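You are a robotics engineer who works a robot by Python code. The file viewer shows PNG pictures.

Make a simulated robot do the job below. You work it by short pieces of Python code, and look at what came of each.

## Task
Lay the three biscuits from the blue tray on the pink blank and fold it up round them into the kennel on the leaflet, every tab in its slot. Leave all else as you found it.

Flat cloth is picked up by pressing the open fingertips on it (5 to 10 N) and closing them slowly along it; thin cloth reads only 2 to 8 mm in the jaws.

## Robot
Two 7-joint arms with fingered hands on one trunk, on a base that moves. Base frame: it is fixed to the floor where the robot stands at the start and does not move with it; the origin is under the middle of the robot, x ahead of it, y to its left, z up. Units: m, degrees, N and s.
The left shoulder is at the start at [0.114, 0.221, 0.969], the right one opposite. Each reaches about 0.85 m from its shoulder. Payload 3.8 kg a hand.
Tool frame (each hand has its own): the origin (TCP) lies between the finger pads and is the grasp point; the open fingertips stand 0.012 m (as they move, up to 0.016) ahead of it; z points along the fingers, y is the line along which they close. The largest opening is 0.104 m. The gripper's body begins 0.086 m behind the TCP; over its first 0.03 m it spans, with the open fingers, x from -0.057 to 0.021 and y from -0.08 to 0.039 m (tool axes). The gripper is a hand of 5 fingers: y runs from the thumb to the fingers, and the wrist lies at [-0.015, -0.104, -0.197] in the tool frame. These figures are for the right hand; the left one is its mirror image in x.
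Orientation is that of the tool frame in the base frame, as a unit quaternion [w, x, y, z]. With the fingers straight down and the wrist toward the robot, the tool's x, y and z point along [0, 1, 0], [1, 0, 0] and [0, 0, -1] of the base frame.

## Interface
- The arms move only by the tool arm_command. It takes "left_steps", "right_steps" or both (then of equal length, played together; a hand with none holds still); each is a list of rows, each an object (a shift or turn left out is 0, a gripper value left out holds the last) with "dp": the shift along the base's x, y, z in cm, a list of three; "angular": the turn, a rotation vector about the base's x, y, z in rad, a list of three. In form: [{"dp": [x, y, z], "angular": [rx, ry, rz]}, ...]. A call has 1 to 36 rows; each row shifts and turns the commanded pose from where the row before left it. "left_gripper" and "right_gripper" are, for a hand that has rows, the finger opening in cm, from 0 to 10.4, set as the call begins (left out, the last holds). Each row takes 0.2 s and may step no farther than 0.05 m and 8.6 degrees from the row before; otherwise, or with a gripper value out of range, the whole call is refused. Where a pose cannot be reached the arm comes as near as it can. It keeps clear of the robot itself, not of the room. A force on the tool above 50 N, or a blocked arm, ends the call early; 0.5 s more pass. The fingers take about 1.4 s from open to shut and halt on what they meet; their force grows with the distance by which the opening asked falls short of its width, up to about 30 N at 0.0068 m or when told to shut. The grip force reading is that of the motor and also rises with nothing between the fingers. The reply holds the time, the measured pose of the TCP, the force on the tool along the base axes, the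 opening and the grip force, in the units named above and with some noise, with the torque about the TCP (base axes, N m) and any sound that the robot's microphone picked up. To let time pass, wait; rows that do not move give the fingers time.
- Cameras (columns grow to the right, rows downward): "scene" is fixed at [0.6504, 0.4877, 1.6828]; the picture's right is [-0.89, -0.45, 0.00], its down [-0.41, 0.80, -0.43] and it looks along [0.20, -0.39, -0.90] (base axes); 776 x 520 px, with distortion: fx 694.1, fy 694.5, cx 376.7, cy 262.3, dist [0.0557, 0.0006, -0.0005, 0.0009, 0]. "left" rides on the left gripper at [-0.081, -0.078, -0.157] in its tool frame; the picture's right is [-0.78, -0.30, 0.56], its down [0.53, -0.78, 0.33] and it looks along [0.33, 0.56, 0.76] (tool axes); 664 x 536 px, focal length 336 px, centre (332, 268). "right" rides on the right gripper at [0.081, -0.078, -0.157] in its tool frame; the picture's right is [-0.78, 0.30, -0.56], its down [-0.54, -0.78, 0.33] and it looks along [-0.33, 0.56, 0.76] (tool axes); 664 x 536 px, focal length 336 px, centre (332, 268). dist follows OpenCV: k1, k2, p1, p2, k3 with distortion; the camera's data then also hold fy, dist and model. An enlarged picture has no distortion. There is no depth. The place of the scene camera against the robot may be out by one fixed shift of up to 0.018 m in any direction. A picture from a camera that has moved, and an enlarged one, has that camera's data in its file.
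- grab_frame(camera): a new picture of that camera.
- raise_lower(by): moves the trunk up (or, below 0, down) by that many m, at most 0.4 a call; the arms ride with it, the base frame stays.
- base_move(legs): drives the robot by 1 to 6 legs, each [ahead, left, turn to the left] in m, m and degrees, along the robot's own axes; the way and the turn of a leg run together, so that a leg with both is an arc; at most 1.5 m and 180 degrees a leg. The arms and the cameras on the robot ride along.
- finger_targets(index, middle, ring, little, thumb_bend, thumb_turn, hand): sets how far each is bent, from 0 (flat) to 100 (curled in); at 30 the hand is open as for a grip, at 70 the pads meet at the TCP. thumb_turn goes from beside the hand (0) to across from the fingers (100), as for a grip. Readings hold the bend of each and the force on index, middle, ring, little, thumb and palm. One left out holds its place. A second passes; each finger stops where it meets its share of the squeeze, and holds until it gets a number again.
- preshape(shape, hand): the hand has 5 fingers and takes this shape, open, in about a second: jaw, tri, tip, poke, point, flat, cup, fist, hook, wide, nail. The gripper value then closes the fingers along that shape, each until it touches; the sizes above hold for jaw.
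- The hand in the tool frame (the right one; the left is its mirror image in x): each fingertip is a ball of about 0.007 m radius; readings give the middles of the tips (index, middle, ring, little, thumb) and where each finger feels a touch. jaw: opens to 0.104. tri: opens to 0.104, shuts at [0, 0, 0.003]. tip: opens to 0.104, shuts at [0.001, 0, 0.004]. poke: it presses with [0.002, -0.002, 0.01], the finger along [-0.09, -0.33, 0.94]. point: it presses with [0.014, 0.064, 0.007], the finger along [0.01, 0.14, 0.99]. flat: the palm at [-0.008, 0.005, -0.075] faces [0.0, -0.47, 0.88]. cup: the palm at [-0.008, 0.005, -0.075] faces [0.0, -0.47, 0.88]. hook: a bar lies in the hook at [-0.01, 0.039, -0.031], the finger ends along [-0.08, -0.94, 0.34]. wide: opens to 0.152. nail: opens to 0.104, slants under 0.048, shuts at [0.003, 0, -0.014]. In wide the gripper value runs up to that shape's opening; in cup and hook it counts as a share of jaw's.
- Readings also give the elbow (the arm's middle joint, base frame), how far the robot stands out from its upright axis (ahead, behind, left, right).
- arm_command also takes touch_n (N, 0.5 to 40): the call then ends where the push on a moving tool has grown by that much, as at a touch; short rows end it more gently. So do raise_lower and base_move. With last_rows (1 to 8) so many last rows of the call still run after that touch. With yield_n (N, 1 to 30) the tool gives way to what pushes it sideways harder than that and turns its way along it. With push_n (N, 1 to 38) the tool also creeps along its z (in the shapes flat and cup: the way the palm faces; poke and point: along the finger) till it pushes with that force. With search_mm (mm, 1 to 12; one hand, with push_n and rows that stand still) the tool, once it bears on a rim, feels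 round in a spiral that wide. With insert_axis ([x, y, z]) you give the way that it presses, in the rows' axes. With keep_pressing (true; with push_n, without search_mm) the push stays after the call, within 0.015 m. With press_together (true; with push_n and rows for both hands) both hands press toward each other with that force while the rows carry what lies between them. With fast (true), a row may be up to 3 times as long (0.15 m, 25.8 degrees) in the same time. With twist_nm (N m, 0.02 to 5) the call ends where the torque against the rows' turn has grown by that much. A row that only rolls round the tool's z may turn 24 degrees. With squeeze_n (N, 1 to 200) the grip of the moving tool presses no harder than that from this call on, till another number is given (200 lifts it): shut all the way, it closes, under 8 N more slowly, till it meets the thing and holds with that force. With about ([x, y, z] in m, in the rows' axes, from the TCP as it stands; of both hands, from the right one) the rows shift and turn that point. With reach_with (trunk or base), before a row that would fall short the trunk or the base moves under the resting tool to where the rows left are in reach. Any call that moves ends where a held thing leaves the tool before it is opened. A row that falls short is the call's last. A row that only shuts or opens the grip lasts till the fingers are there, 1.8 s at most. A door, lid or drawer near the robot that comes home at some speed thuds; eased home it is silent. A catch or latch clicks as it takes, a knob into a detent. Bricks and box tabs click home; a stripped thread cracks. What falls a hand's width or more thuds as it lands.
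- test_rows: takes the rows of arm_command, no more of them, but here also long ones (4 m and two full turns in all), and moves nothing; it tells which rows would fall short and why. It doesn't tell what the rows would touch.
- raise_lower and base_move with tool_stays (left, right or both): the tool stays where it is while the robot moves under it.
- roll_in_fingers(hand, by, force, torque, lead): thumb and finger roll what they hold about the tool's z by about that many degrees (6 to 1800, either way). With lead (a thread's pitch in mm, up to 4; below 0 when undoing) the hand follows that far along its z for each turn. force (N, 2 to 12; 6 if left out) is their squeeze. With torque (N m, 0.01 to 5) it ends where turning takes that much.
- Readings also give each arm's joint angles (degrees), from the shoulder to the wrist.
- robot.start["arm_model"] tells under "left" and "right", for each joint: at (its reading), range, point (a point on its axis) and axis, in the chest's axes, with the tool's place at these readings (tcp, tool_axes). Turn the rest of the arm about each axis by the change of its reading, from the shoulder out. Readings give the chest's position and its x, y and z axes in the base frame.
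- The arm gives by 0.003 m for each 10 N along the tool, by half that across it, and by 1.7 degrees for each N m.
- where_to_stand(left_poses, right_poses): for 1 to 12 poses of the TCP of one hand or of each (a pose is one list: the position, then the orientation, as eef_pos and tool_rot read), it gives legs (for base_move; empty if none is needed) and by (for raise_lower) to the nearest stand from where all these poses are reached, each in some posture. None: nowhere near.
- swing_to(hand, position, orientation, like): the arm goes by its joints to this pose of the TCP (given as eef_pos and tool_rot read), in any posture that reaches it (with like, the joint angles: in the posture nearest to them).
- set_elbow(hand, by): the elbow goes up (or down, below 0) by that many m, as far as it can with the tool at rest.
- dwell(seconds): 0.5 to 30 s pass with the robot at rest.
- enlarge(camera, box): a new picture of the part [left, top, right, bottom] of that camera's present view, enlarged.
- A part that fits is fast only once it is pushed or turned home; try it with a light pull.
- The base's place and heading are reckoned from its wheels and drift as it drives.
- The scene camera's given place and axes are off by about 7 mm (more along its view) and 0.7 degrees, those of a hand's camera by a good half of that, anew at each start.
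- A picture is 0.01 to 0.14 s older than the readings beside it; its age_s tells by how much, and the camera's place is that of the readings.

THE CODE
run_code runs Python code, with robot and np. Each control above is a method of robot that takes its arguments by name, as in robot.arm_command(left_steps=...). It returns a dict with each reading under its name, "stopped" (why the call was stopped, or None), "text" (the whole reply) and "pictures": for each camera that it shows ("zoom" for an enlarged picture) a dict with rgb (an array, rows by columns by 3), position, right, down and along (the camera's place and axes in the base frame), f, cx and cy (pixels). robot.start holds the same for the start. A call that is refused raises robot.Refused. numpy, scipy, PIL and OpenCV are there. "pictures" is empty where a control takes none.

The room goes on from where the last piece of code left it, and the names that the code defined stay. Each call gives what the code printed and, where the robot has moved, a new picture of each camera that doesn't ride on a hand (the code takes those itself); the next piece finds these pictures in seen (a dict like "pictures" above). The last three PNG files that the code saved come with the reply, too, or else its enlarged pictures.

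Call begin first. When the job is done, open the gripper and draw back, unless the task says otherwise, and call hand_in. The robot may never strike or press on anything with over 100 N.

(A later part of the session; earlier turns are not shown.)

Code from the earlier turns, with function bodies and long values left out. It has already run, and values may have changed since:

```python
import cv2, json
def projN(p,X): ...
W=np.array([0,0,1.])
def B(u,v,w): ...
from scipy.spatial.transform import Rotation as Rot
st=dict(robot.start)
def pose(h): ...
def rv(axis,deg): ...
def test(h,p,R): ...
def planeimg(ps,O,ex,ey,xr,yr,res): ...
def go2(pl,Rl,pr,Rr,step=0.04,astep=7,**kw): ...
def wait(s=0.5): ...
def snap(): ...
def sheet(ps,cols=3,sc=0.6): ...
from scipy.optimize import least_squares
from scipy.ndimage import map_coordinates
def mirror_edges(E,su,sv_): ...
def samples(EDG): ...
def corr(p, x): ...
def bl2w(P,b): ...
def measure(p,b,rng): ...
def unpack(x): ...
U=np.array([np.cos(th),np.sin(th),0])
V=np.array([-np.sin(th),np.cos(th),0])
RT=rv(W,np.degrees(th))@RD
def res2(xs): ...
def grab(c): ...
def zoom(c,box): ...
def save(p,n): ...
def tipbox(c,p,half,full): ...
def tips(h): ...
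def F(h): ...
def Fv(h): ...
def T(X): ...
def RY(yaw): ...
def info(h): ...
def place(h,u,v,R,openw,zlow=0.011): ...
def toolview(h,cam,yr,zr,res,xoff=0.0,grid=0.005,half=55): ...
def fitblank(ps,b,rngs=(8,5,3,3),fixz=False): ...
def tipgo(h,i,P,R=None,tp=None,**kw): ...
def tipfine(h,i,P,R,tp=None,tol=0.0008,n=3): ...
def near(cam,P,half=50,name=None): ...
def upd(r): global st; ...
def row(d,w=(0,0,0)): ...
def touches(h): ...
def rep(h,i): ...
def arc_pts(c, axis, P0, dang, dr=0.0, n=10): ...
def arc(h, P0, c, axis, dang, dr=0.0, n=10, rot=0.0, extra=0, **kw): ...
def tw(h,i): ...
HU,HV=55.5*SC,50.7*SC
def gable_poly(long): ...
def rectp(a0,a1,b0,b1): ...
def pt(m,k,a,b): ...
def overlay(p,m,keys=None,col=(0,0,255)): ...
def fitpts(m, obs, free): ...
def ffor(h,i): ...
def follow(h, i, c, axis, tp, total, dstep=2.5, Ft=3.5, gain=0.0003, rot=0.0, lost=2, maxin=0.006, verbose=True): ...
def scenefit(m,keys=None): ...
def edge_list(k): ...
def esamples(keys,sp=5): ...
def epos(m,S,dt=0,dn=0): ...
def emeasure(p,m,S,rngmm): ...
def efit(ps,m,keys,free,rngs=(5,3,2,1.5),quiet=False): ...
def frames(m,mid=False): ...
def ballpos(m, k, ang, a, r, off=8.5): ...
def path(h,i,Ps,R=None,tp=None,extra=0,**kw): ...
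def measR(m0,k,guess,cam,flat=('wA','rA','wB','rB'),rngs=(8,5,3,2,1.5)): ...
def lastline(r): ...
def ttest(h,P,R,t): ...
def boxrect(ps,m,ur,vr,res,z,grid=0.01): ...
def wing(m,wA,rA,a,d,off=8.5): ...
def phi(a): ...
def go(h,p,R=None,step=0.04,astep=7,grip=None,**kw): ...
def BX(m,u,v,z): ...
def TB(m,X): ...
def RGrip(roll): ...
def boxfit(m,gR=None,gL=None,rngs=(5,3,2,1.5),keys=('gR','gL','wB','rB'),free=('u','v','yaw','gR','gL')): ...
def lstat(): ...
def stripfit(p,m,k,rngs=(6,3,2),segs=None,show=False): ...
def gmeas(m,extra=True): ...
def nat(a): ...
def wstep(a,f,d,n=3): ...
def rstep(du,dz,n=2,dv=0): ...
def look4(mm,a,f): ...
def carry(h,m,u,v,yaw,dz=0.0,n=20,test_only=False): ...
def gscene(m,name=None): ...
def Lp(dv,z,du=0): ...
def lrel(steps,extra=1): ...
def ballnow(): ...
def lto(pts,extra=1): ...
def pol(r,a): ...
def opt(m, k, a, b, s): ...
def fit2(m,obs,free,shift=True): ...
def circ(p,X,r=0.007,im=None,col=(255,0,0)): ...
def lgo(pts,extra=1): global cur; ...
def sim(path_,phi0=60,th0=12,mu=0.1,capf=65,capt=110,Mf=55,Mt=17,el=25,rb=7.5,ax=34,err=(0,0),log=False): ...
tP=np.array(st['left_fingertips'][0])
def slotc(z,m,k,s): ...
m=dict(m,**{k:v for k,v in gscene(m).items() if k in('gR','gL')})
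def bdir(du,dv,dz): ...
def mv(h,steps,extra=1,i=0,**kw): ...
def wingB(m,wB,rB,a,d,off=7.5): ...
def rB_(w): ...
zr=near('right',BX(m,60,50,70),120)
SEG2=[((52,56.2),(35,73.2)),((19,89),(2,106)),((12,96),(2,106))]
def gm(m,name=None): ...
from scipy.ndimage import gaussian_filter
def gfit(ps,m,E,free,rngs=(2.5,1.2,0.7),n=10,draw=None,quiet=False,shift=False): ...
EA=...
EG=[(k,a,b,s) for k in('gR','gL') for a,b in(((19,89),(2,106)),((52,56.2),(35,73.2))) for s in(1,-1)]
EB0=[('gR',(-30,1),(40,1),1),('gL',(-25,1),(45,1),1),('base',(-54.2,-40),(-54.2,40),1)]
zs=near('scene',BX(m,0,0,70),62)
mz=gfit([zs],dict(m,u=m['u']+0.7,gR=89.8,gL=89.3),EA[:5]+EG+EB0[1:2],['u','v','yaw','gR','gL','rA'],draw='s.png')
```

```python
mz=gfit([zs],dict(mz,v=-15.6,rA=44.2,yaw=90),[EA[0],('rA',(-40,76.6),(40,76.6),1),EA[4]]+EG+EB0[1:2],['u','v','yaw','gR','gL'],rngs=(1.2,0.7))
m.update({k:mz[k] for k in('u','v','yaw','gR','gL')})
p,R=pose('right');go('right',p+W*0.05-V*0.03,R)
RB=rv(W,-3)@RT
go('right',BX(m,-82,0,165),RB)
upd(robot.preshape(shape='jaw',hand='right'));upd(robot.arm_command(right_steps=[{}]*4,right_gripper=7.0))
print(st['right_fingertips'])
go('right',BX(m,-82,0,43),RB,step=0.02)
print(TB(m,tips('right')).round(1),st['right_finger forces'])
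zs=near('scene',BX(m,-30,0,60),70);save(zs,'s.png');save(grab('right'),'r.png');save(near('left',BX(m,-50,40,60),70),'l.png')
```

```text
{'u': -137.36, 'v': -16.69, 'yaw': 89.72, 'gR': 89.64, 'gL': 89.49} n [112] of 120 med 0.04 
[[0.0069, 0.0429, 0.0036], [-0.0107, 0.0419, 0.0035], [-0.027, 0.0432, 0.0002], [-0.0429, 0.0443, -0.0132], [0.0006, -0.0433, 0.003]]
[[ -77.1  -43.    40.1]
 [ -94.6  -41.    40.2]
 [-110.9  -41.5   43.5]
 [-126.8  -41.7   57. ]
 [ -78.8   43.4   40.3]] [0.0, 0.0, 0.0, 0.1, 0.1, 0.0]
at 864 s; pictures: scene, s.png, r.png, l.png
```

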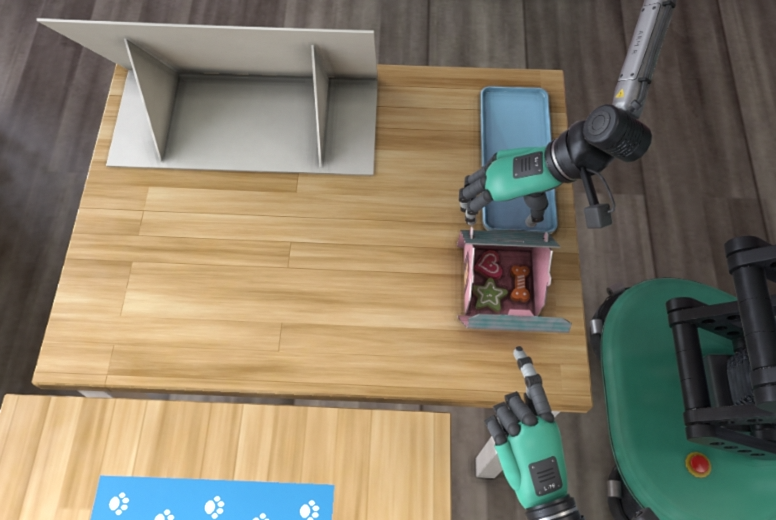

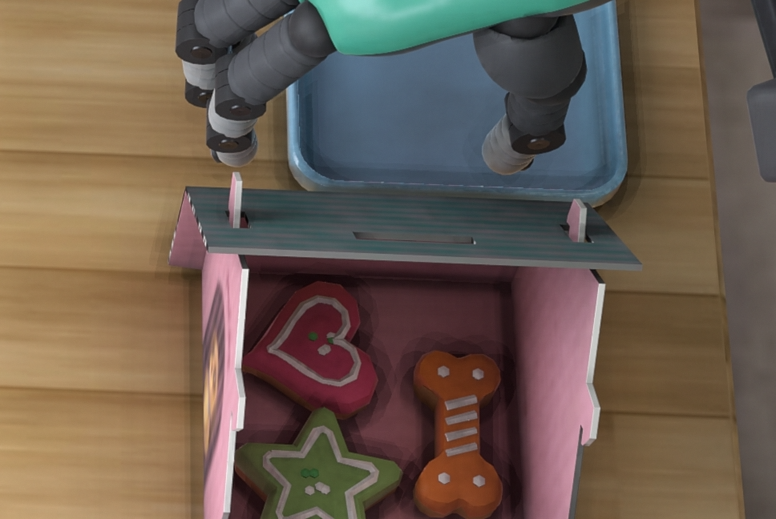

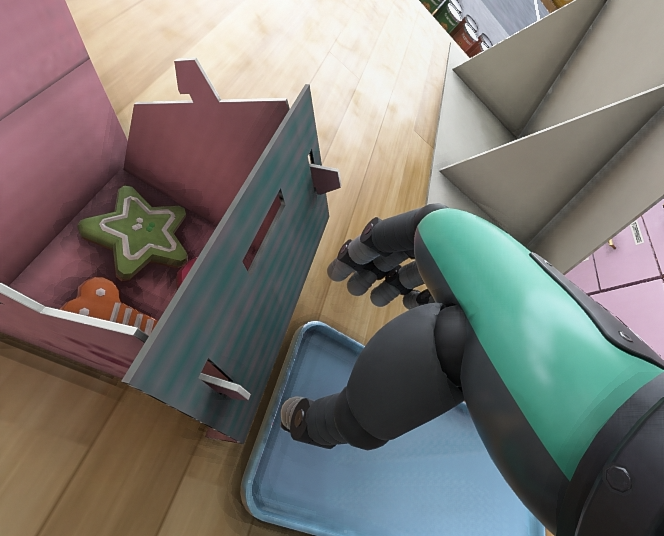

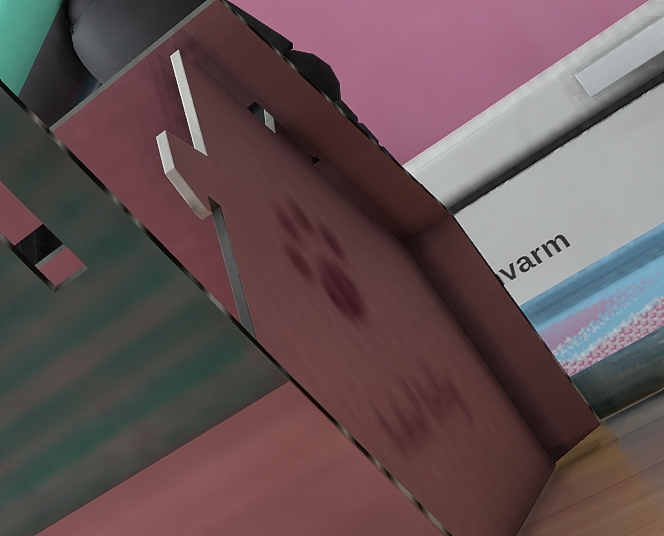

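```python
mv('right',[(2.5,0,1),(2.5,0,1),(2,0,0),(2,0,0),(1.5,0,0),(1.2,0,0)]);print(TB(m,tips('right'))[[0,4]].round(1),st['right_finger forces'])
RC=rv(W,-55)@rv(V,-52)@RT
print([ttest('left',wingB(m,w_,r_,0,66),RC,tP)[:50] for w_,r_ in((58,2),(88,12),(88,30),(88,46))])
tipgo('left',0,wingB(m,57,2,0,66),RC,tp=tP,step=0.01,astep=3);rep('left',0)
zs=near('scene',BX(m,10,0,70),80)
mz=gfit([zs],m,[EA[0],('rA',(-40,76.6),(40,76.6),1),EA[4]]+EG+EB0[1:2],['u','v','yaw','gR','gL'],rngs=(1.2,0.7),draw='s.png');save(grab('right'),'r.png');save(grab('left'),'l.png')
```

```text
r tip [-67.6 -43.5  43.5] f 0.0 touch None | other [0.0, 0.0, 0.1, 0.0, 0.0, 0.0]
[[-67.6 -43.5  43.5]
 [-69.4  42.9  43.7]] [0.0, 0.0, 0.0, 0.0, 0.0, 0.0]
['every row is in reach', 'every row is in reach', 'every row is in reach', 'every row is in reach']
left tip [-136.5  109.    98.5] F [-0.2  0.2 -0.1] ff [0.0, 0.0, 0.0, 0.1, 0.0, 0.0] touch []
{'u': -137.28, 'v': -17.15, 'yaw': 89.78, 'gR': 89.7, 'gL': 89.39} n [110] of 120 med 0.05
at 867 s; pictures: scene, s.png, r.png, l.png
```

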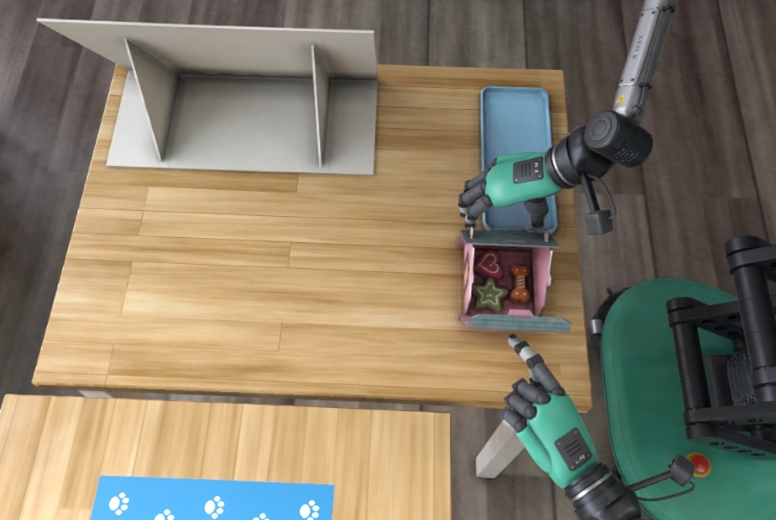

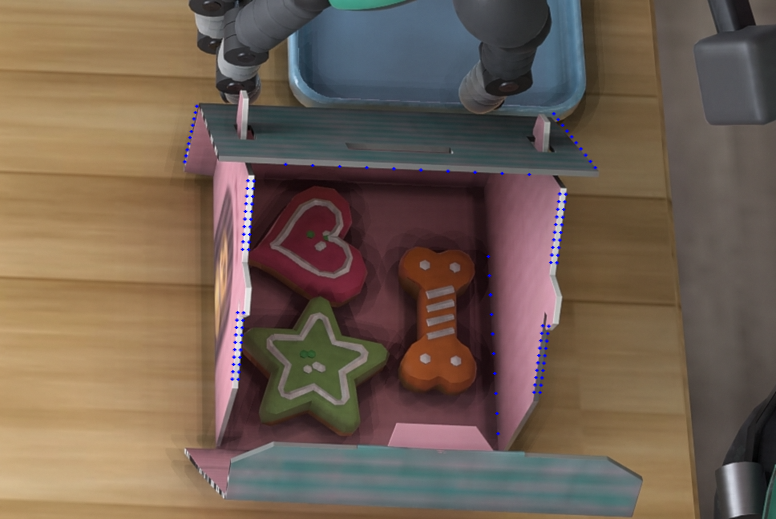

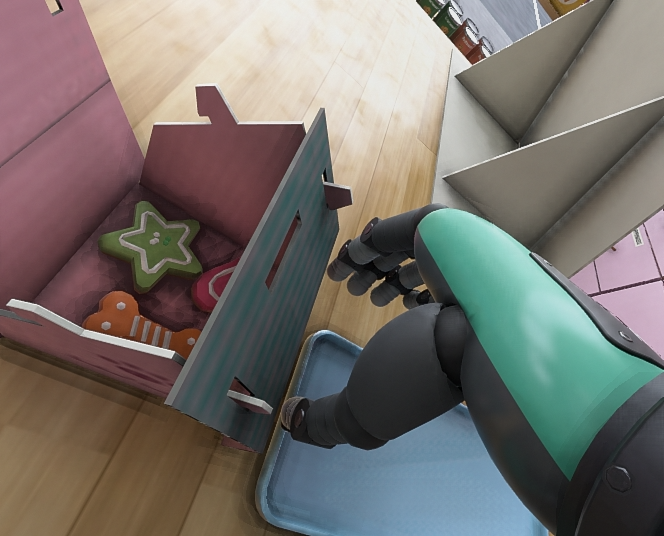

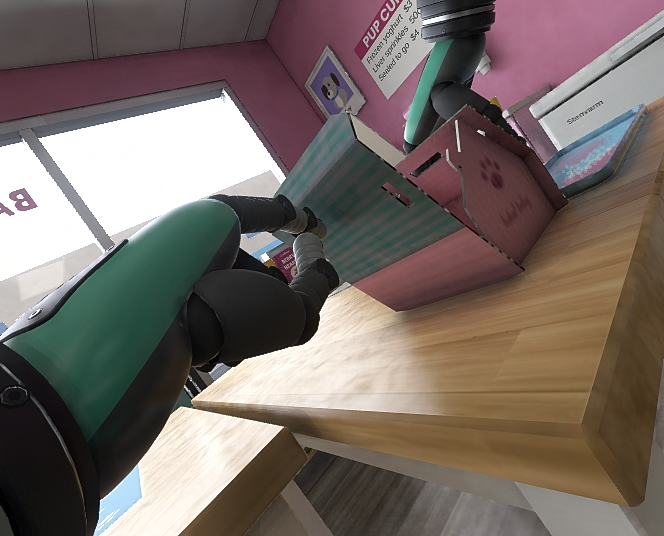

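```python
m.update({k:mz[k] for k in('u','v','yaw','gR','gL')})
mv('right',[(1.2,0,0),(1.2,0,0)])
Q=[(w_,np.interp(w_,[60,70,88],[2,4,8])) for w_ in np.arange(59,88.1,2.)]+[(89,10),(89,12),(89,14)]
path('left',0,[wingB(m,w_,r_,0,66) for w_,r_ in Q],RC,tp=tP,extra=1);rep('left',0);print(st['right_finger forces'])
zs=near('scene',BX(m,10,0,80),70);save(overlay(zs,dict(m,wB=89,rB=14),['wB','rB','fl','rA']),'s.png');save(grab('right'),'r.png');save(near('left',BX(m,30,50,85),70),'l.png')
```

```text
r tip [-63.9 -43.6  42.5] f 0.1 touch None | other [0.0, 0.0, 0.0, 0.0, 0.0, 0.0]
left tip [-137.7   32.4  123. ] F [ 0.1 -0.   0.5] ff [0.5, 0.0, 0.0, 0.1, 0.0, 0.1] touch [[-137.7, 22.9, 124.1]]
[0.6, 0.1, 0.0, 0.0, 0.1, 0.0]
at 872 s; pictures: scene, s.png, r.png, l.png
```

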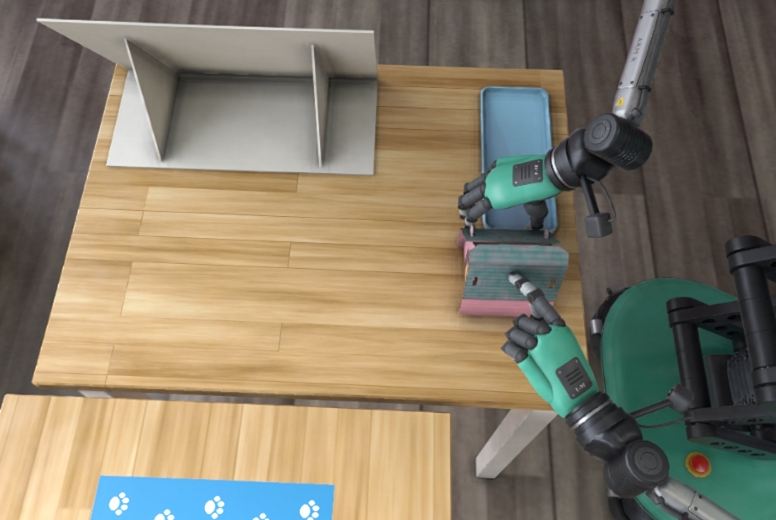

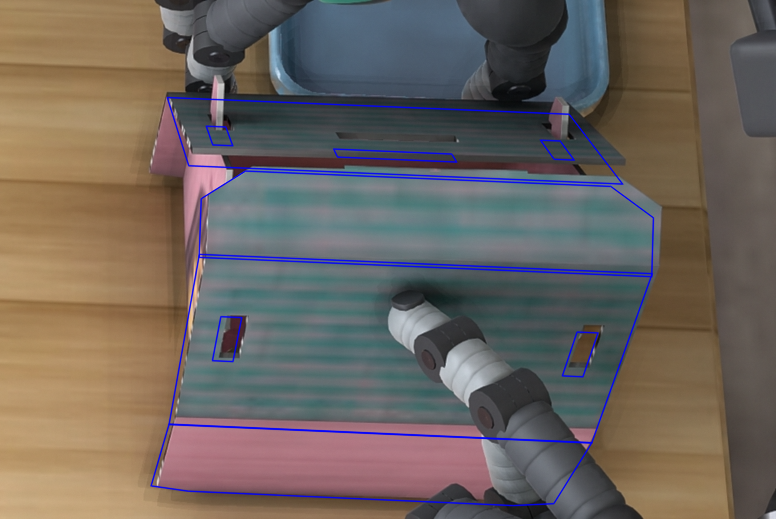

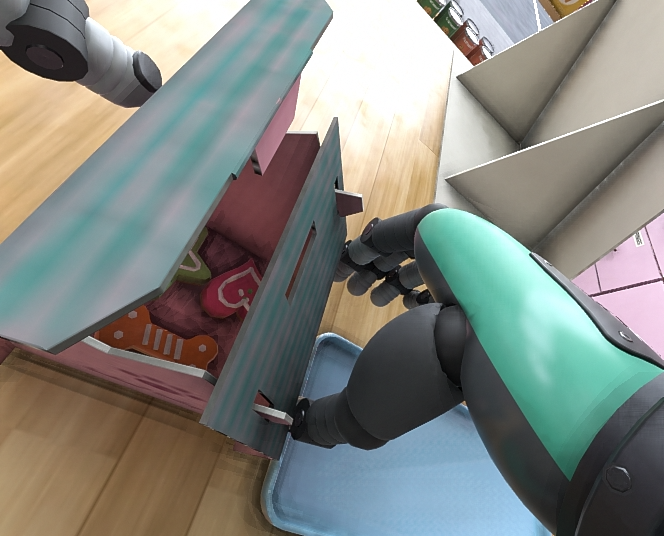

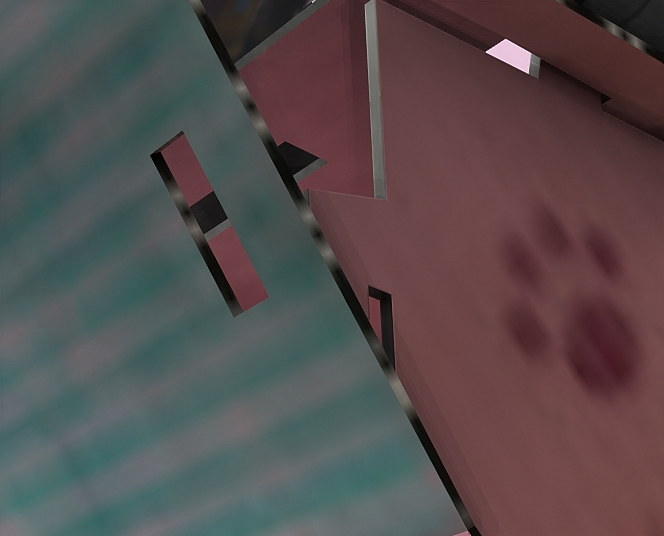

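```python
zl=near('left',BX(m,20,55,20),80);save(zl,'l.png')
obs=[(zs,'rB',-62.4,0,-1,177,417),(zs,'rB',62.4,0,-1,597,429),(zs,'fl',-62.4,0,-1,208,256),(zs,'fl',62.4,0,-1,659,268),(zs,'fl',-50.4,24.5,-1,252,171),(zs,'fl',50.4,24.5,-1,616,181),
(zs,'wB',-62.4,3.2,-1,157,485),(zs,'rA',-62.4,76.6,-1,191,150),(zs,'rA',62.4,76.6,-1,624,160),(zs,'rA',-62.4,0,-1,167,93),(zs,'wA',-62.4,3.2,0,152,171)]
mm=fit2(dict(m,wB=89,rB=14),obs,['u','v','yaw','wB','rB','fl','rA'],shift=False)
```

```text
{'u': -138.4, 'v': -19.0, 'yaw': 90.8, 'wB': 92.6, 'rB': 7.0, 'fl': 62.9, 'rA': 42.9} shift [] res mm [-0.4  0.   0.2 -0.1 -0.5  0.2  0.4  0.2 -0.4 -0.1 -0.1 -0.3  0.1  1.2  0.5 -0.1  0.8  0.2  0.1 -1.3 -0.6 -0.1]
at 872 s; pictures: l.png
```

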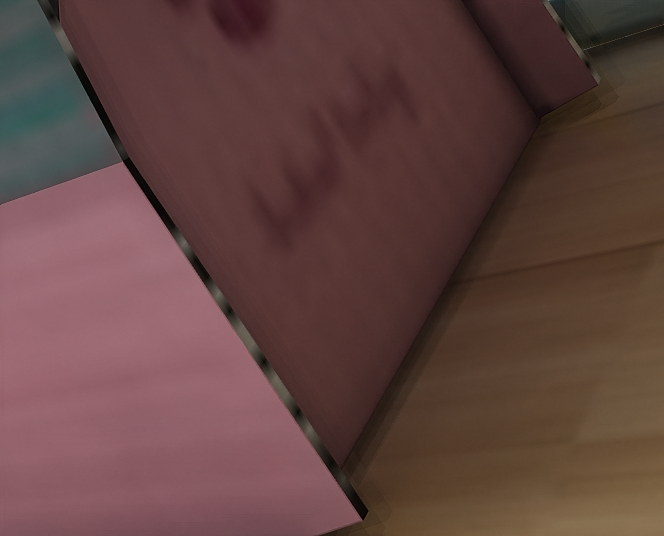

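```python
r=upd(robot.arm_command(right_steps=[row(bdir(0.8,0,0),W*np.radians(-0.6))]*3+[{}]));print(TB(m,tips('right'))[[0,4]].round(1),st['right_finger forces'],st['left_finger forces'])
def frames(m,mid=False):
    hd=m.get('hd',0.9)/1000
    Rb=rv(W,m['yaw']);eu=Rb@U;ev=Rb@V;O=B(m['u']/1000,m['v']/1000,m['z']/1000)-hd*W;W_=W
    if m.get('tip',0):
        Rt=rv(-ev,m['tip']);piv=O-eu*0.056;O=piv+Rt@(O-piv);eu=Rt@eu;W_=Rt@W
    def d(e,a): return e*np.cos(np.radians(a))+W_*np.sin(np.radians(a))
    def n(e,a): return (0 if mid else hd)*d(e,a+90)
    f={}
    f['base']=(O+n(eu,0),eu,ev)
    f['gR']=(O-ev*HV/1000+n(-ev,m['gR']),eu,d(-ev,m['gR']));f['gL']=(O+ev*HV/1000+n(ev,m['gL']),eu,d(ev,m['gL']))
    for s,k in((-1,'A'),(1,'B')):
        o=O+s*eu*HU/1000;a=m['w'+k];f['w'+k]=(o+n(s*eu,a),ev,d(s*eu,a))
        o=o+d(s*eu,a)*0.055;a+=m['r'+k];f['r'+k]=(o+n(s*eu,a),ev,d(s*eu,a))
        if k=='B':
            o=o+d(eu,a)*0.0806;a+=m['fl'];f['fl']=(o+n(eu,a),ev,d(eu,a))
            o=o+d(eu,a)*0.0245;a+=m['tb'];f['tb']=(o+n(eu,a),ev,d(eu,a))
    return f
zs=near('scene',BX(m,10,0,80),62);save(zs,'s.png');save(grab('right'),'r.png')
```

```text
[[-61.4 -43.5  42.9]
 [-62.7  41.9  44.1]] [0.0, 0.0, 0.1, 0.0, 0.4, 0.0] [0.6, 0.0, 0.0, 0.1, 0.0, 0.1]
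at 873 s; pictures: scene, s.png, r.png
```

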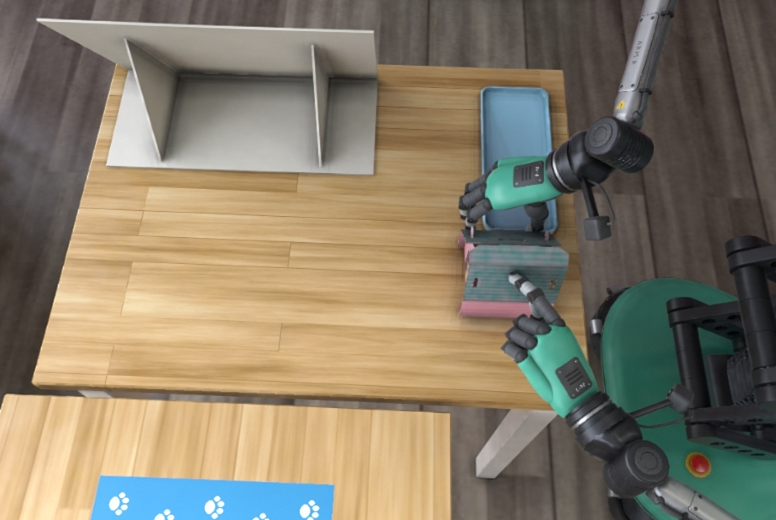

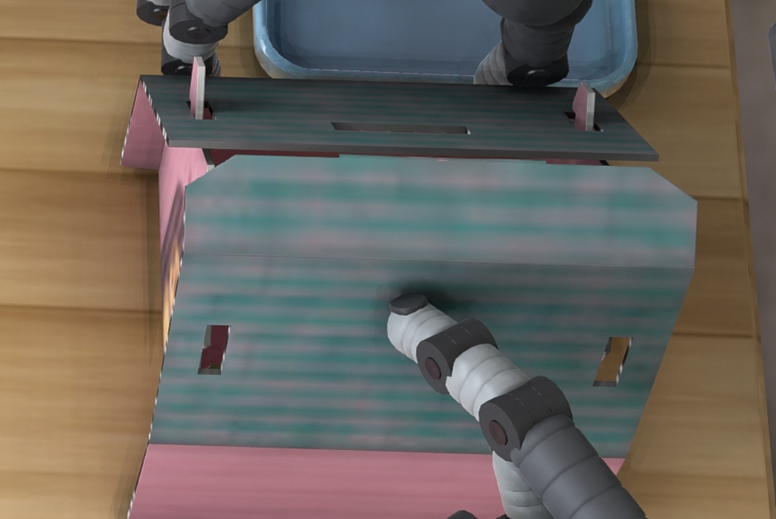

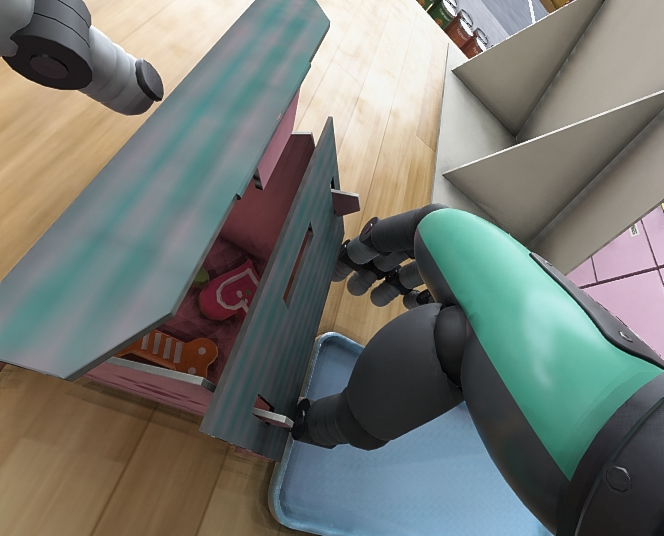

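```python
obs=[(zs,'rB',-62.4,0,-1,152,444),(zs,'rB',62.4,0,-1,626,458),(zs,'fl',-62.4,0,-1,185,255),(zs,'fl',62.4,0,-1,694,268),(zs,'fl',-50.4,24.5,-1,236,155),(zs,'fl',50.4,24.5,-1,648,167),
(zs,'rA',-62.4,76.6,-1,168,139),(zs,'rA',62.4,76.6,-1,656,152),(zs,'rA',-62.4,0,-1,141,75),(zs,'wA',-62.4,3.2,0,122,164),(zs,'rA',-17.4,52,-1,331,121),(zs,'rA',17.4,52,-1,467,126)]
mm=fit2(dict(m,wB=90.3,rB=11,tip=1),obs,['u','v','yaw','tip','rB','fl'],shift=False)
mm=fit2(dict(m,wB=90.3,rB=11,tip=1),obs,['u','v','yaw','tip','wB','rB','fl','wA','rA'],shift=False)
zl=near('left',BX(m,10,55,50),120);save(overlay(zl,mm,['gL','wB','rB','rA','wA']),'l.png');save(zl,'l0.png')
```

```text
{'u': -138.7, 'v': -15.9, 'yaw': 90.7, 'tip': 1.3, 'rB': 10.2, 'fl': 58.8} shift [] res mm [-0.6  0.2  0.7  0.2 -0.2 -0.3  1.1  0.1 -0.3  0.1  0.2 -0.  -0.   0.3  0.7  0.5 -0.3 -1.5 -0.5  0.4 -0.1  0.  -0.7 -0.3]
{'u': -138.9, 'v': -16.6, 'yaw': 90.8, 'tip': -0.4, 'wB': 93.0, 'rB': 9.2, 'fl': 53.0, 'wA': 89.4, 'rA': 41.2} shift [] res mm [-0.7  0.1  0.1 -0.1 -0.4 -0.1  0.4  0.  -0.2  0.2  0.1 -0.1  0.3  0.1  1.2  0.  -0.2 -0.2 -0.4  0.   0.2  0.2 -0.4 -0.2]
at 873 s; pictures: l.png, l0.png
```

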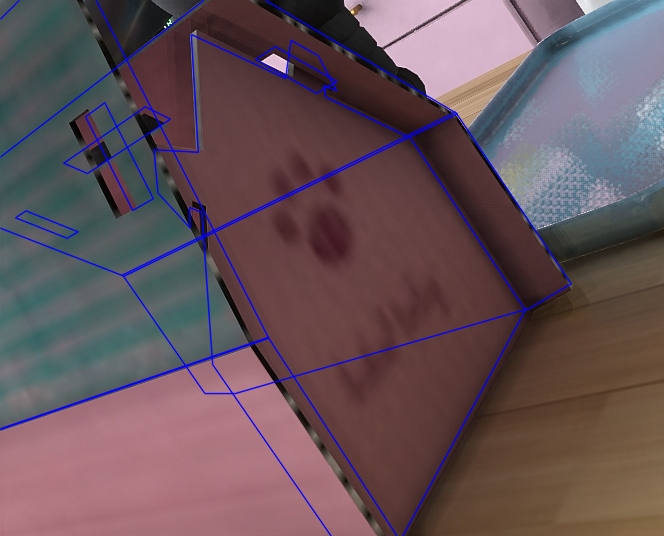

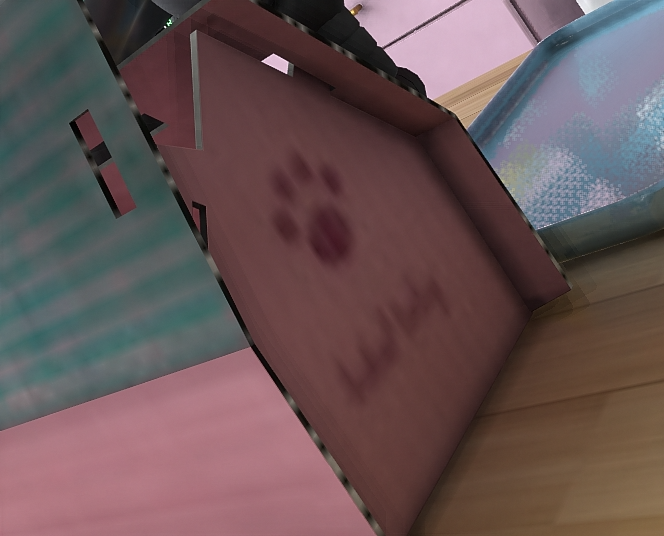

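```python
m.update(u=-138.7,v=-15.9,yaw=90.7,fl=55,tip=0)
print(TB(m,tips('left')[0]).round(1),TB(m,wingB(m,90,12,0,67)).round(1),TB(m,pose('left')[0]+pose('left')[1]@tP).round(1))
def Bstep(Q,d=66,extra=1):
    path('left',0,[wingB(m,w_,r_,-1,d) for w_,r_ in Q],RC,tp=tP,extra=extra)
    c=tw('left',0);print('tip',TB(m,tips('left')[0]).round(1),'f',ffor('left',0),'touch',None if c is None else TB(m,c).round(1),'R',st['right_finger forces'])
Bstep([(89.5,r_) for r_ in np.arange(14,26.1,1.5)])
zs=near('scene',BX(m,10,0,80),62);save(zs,'s.png');save(grab('right'),'r.png');zl=near('left',BX(m,30,52,85),70);save(zl,'l.png')
```

```text
[ 47.6  -2.3 124.2] [ 48.6  -0.  123. ] [ 47.3  -1.4 123.5]
tip [ 35.2  -1.8 117.7] f 0.9 touch [ 26.1  -2.2 119.1] R [0.4, 0.0, 0.0, 0.0, 0.3, 0.1]
at 875 s; pictures: scene, s.png, r.png, l.png
```

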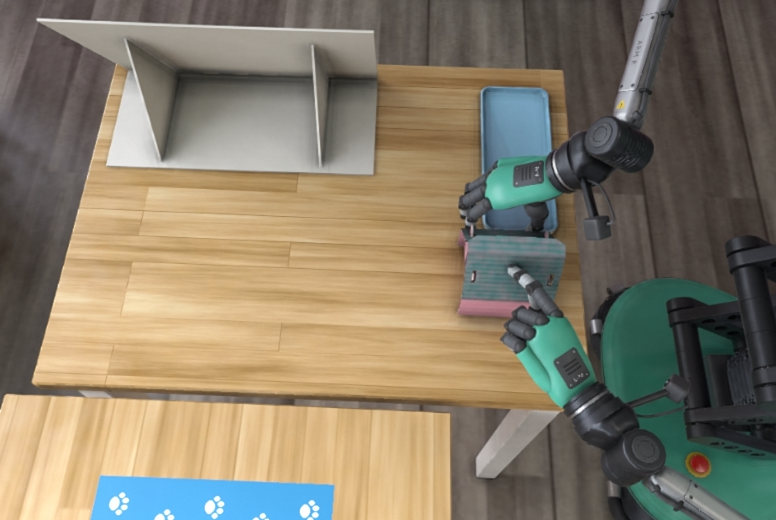

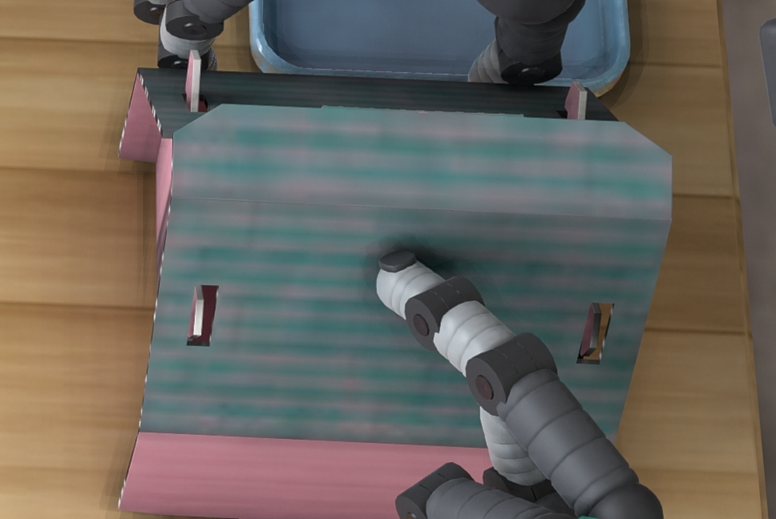

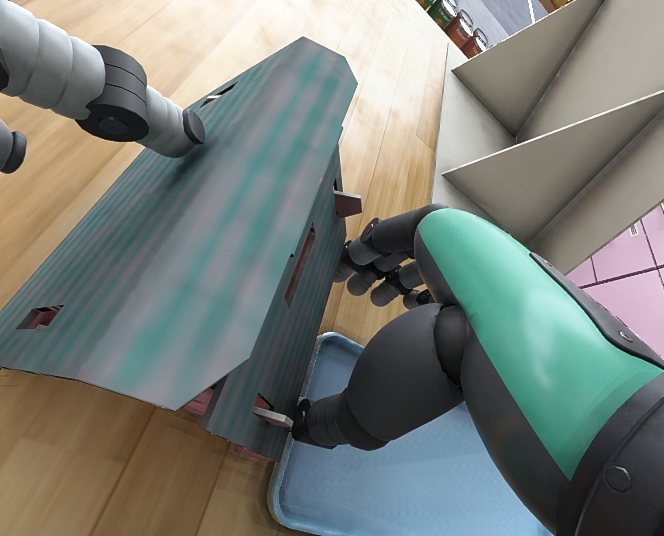

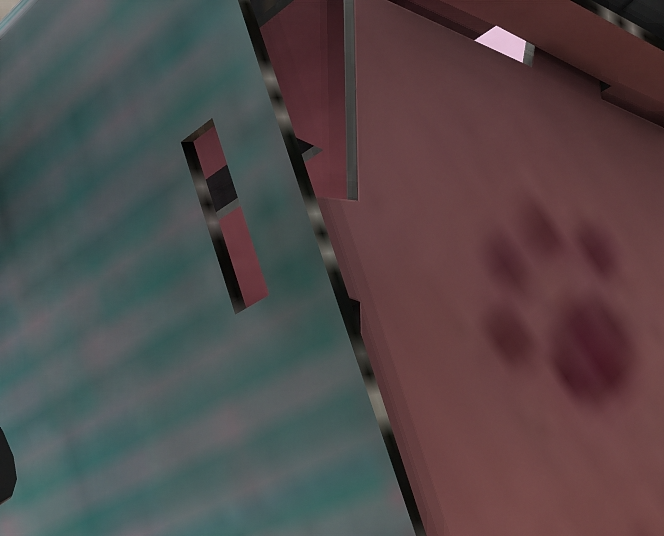

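```python
Bstep([(89.5,27.5),(89.3,29),(89,30.5),(88.5,32),(88,33.5)])
def look3():
    global zs,zr,zl
    zs=near('scene',BX(m,10,0,80),62);save(zs,'s.png');zr=near('right',BX(m,0,10,100),190);save(zr,'r.png');zl=near('left',BX(m,25,52,85),70);save(zl,'l.png')
look3()
```

```text
tip [ 30.3  -0.7 115.5] f 1.3 touch [ 22.1  -2.7 116.6] R [0.3, 0.0, 0.0, 0.1, 0.8, 0.1]
at 877 s; pictures: scene, s.png, r.png, l.png
```

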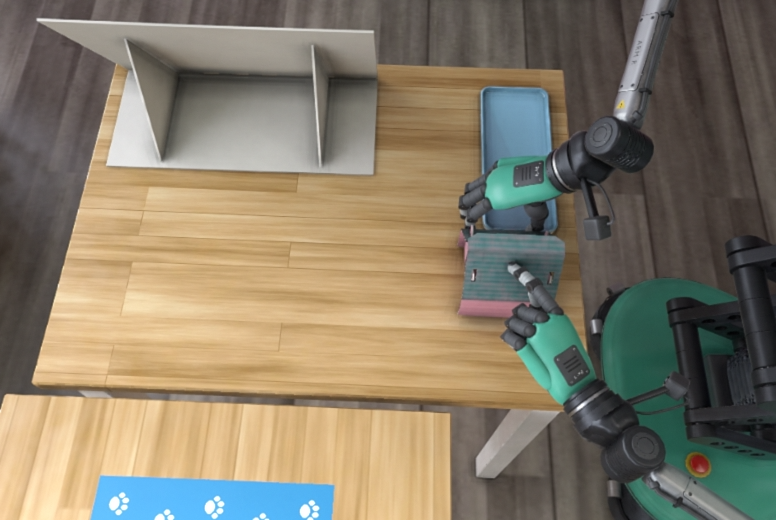

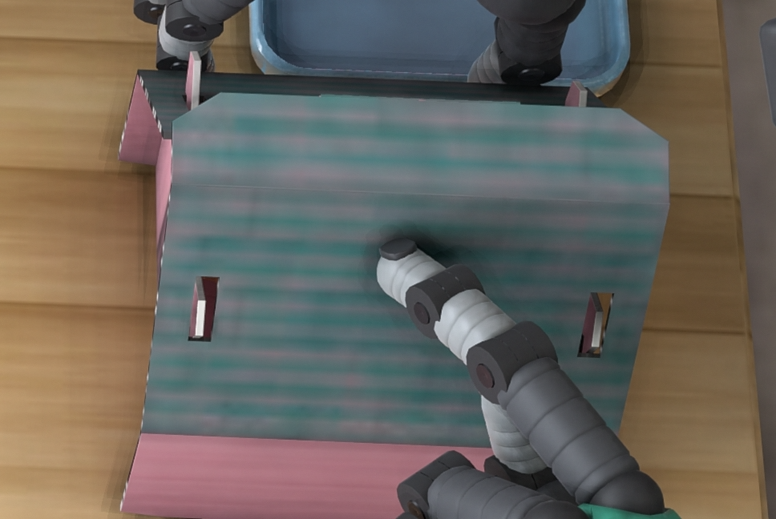

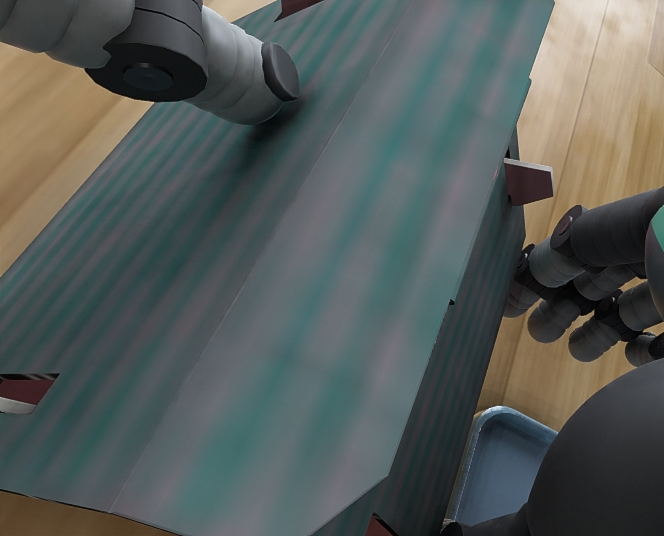

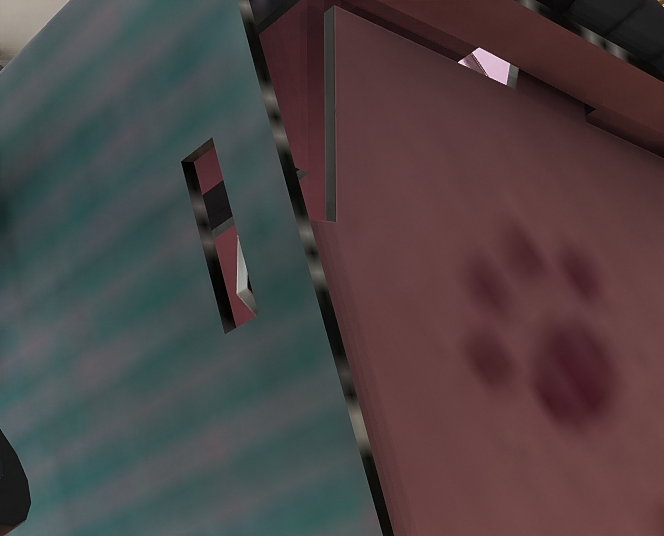

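```python
a_=RC@np.array([0,0.14,0.99]);x_=RC[:,0];n_=np.cross(a_,x_)
print(np.array([[v@U,v@V,v[2]] for v in(a_,x_,n_)]).round(2))
best=None
for sg in(1,-1):
    R2=rv(a_,sg*26)@RC;n2=rv(a_,sg*26)@n_
    cdir=-V*0.87-W*0.5
    print(sg,round(float(n2@cdir),2),round(float(n_@cdir),2),ttest('left',pose('left')[0]+pose('left')[1]@tP,R2,tP)[:80])
    if best is None or n2@cdir<best[0]: best=(n2@cdir,sg)
p,R=pose('left');P0=p+R@(tP+np.array([0,0.0003,0.002]))
r=arc('left',P0,P0,a_,0.001,0,n=13,rot=best[1]*26,extra=2) if False else None
rows=[];pp=p;tp_=R.T@(P0-p);Rp=R
for k in range(1,14):
    Rn=rv(a_,best[1]*2*k)@R;pn=P0-Rn@tp_;rows.append(row(pn-pp,Rot.from_matrix(Rn@Rp.T).as_rotvec()));pp=pn;Rp=Rn
print(robot.test_rows(left_steps=rows)['text'][:200])
```

```text
[[ 0.5  -0.71 -0.5 ]
 [ 0.82  0.57  0.  ]
 [ 0.29 -0.41  0.87]]
1 0.15 -0.08 every row is in reach
-1 -0.29 -0.08 every row is in reach
every row is in reach
left fingertips at the last pose, as now bent (base frame): [[0.663, 0.078, 0.855], [0.58, 0.117, 0.832], [0.58, 0.133, 0.826], [0.579, 0.146, 0.825], [0.621, 0.083, 0.85]]
at 877 s; pictures: scene
```

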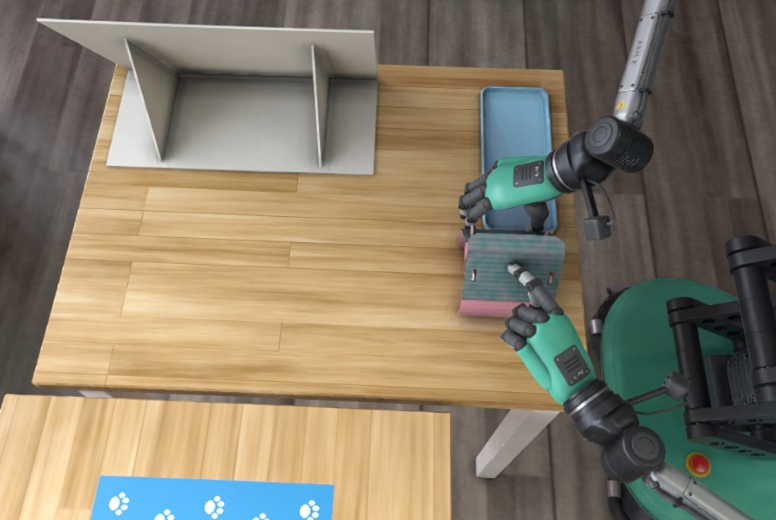

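```python
S=[]
for k in range(4):
    mv('left',[(-0.45,0,-0.65)]*2)
    S.append(near('left',BX(m,32,52,80),45))
    if ffor('left',0)>3.2: break
sheet(S,2,0.7).save('l.png');save(near('scene',BX(m,10,0,80),62),'s.png')
```

```text
l tip [ 28.   -2.8 115.9] f 1.9 touch [ 19.4  -2.4 116.4] | other [0.4, 0.0, 0.0, 0.0, 1.0, 0.1]
l tip [ 29.7  -3.9 113.1] f 1.7 touch [ 20.2  -3.4 114.7] | other [0.7, 0.0, 0.0, 0.1, 0.3, 0.0]
l tip [ 26.9  -2.8 110.6] f 1.5 touch [ 18.6  -1.9 112.4] | other [0.2, 0.0, 0.0, 0.0, 0.8, 0.1]
l tip [ 26.2  -2.2 110. ] f 1.4 touch [ 18.1  -2.3 111.1] | other [0.4, 0.1, 0.0, 0.0, 0.4, 0.0]
at 881 s; pictures: scene, l.png, s.png
```

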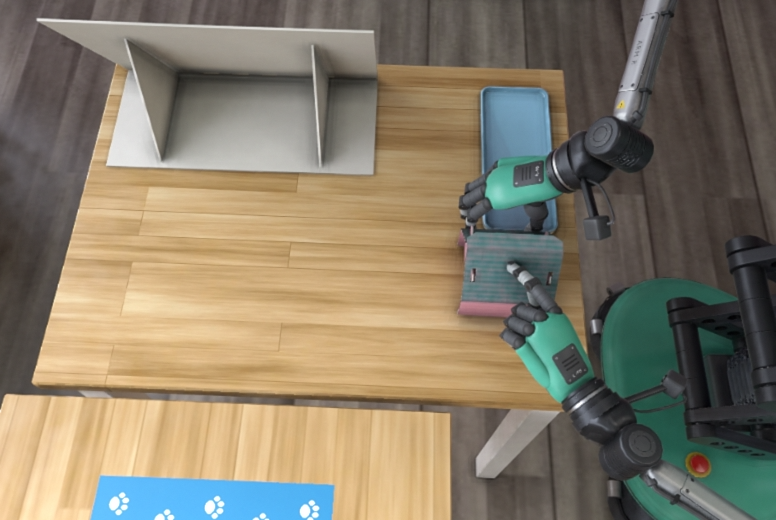

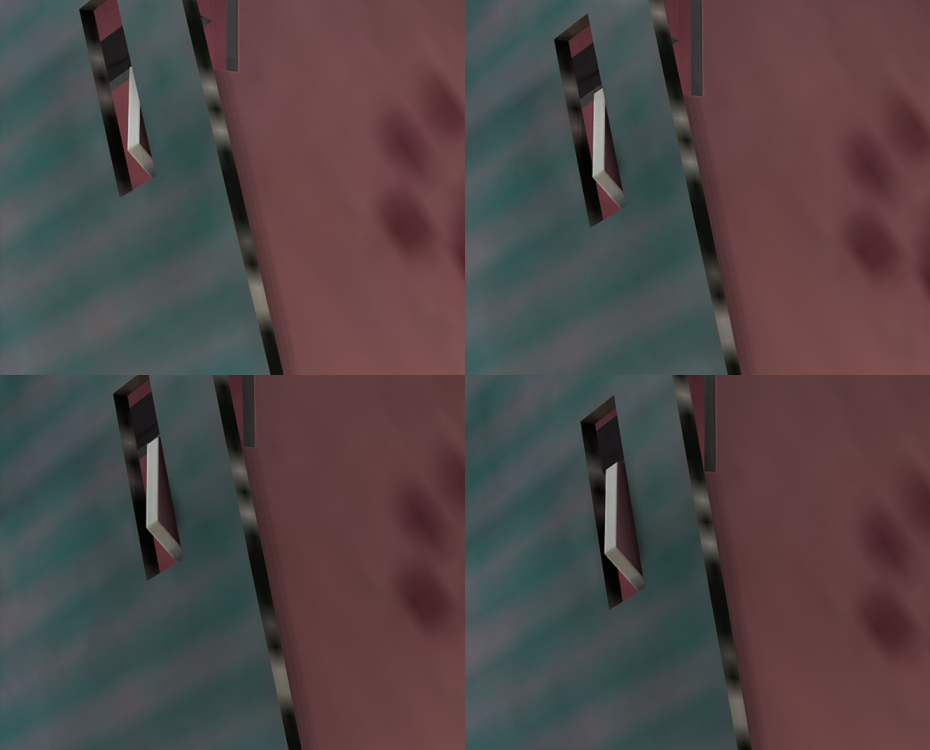

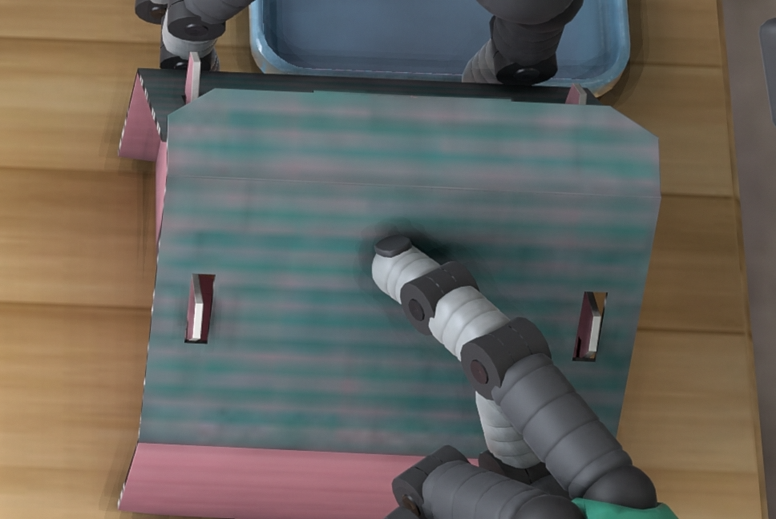

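```python
S=[]
for k in range(6):
    mv('left',[(-0.45,0,-0.65)]*2)
    S.append(near('left',BX(m,32,52,82),45))
    if ffor('left',0)>3.2: break
sheet(S,3,0.6).save('l.png');save(near('scene',BX(m,10,0,80),62),'s.png');save(near('right',BX(m,-10,10,100),170),'r.png')
```

```text
l tip [ 25.7  -2.6 108. ] f 1.3 touch [ 17.9  -2.1 108.9] | other [0.5, 0.1, 0.1, 0.0, 0.6, 0.0]
l tip [ 24.9  -2.4 106.6] f 1.6 touch [ 18.   -2.3 105.8] | other [0.4, 0.0, 0.1, 0.0, 0.5, 0.0]
l tip [ 24.1  -1.8 105.2] f 1.4 touch [ 19.6  -1.8 103.1] | other [0.5, 0.0, 0.0, 0.1, 0.5, 0.0]
l tip [ 24.3  -0.7 104.6] f 0.9 touch [ 17.3  -0.7 100.7] | other [0.3, 0.0, 0.0, 0.0, 0.5, 0.0]
l tip [ 22.   -1.4 102.9] f 1.6 touch [ 16.9  -1.4 100.7] | other [0.3, 0.1, 0.0, 0.0, 0.5, 0.1]
l tip [ 21.3  -2.6 102.3] f 2.5 touch [ 15.7  -2.3 100.9] | other [0.6, 0.0, 0.0, 0.0, 0.6, 0.1]
at 885 s; pictures: scene, l.png, s.png, r.png
```

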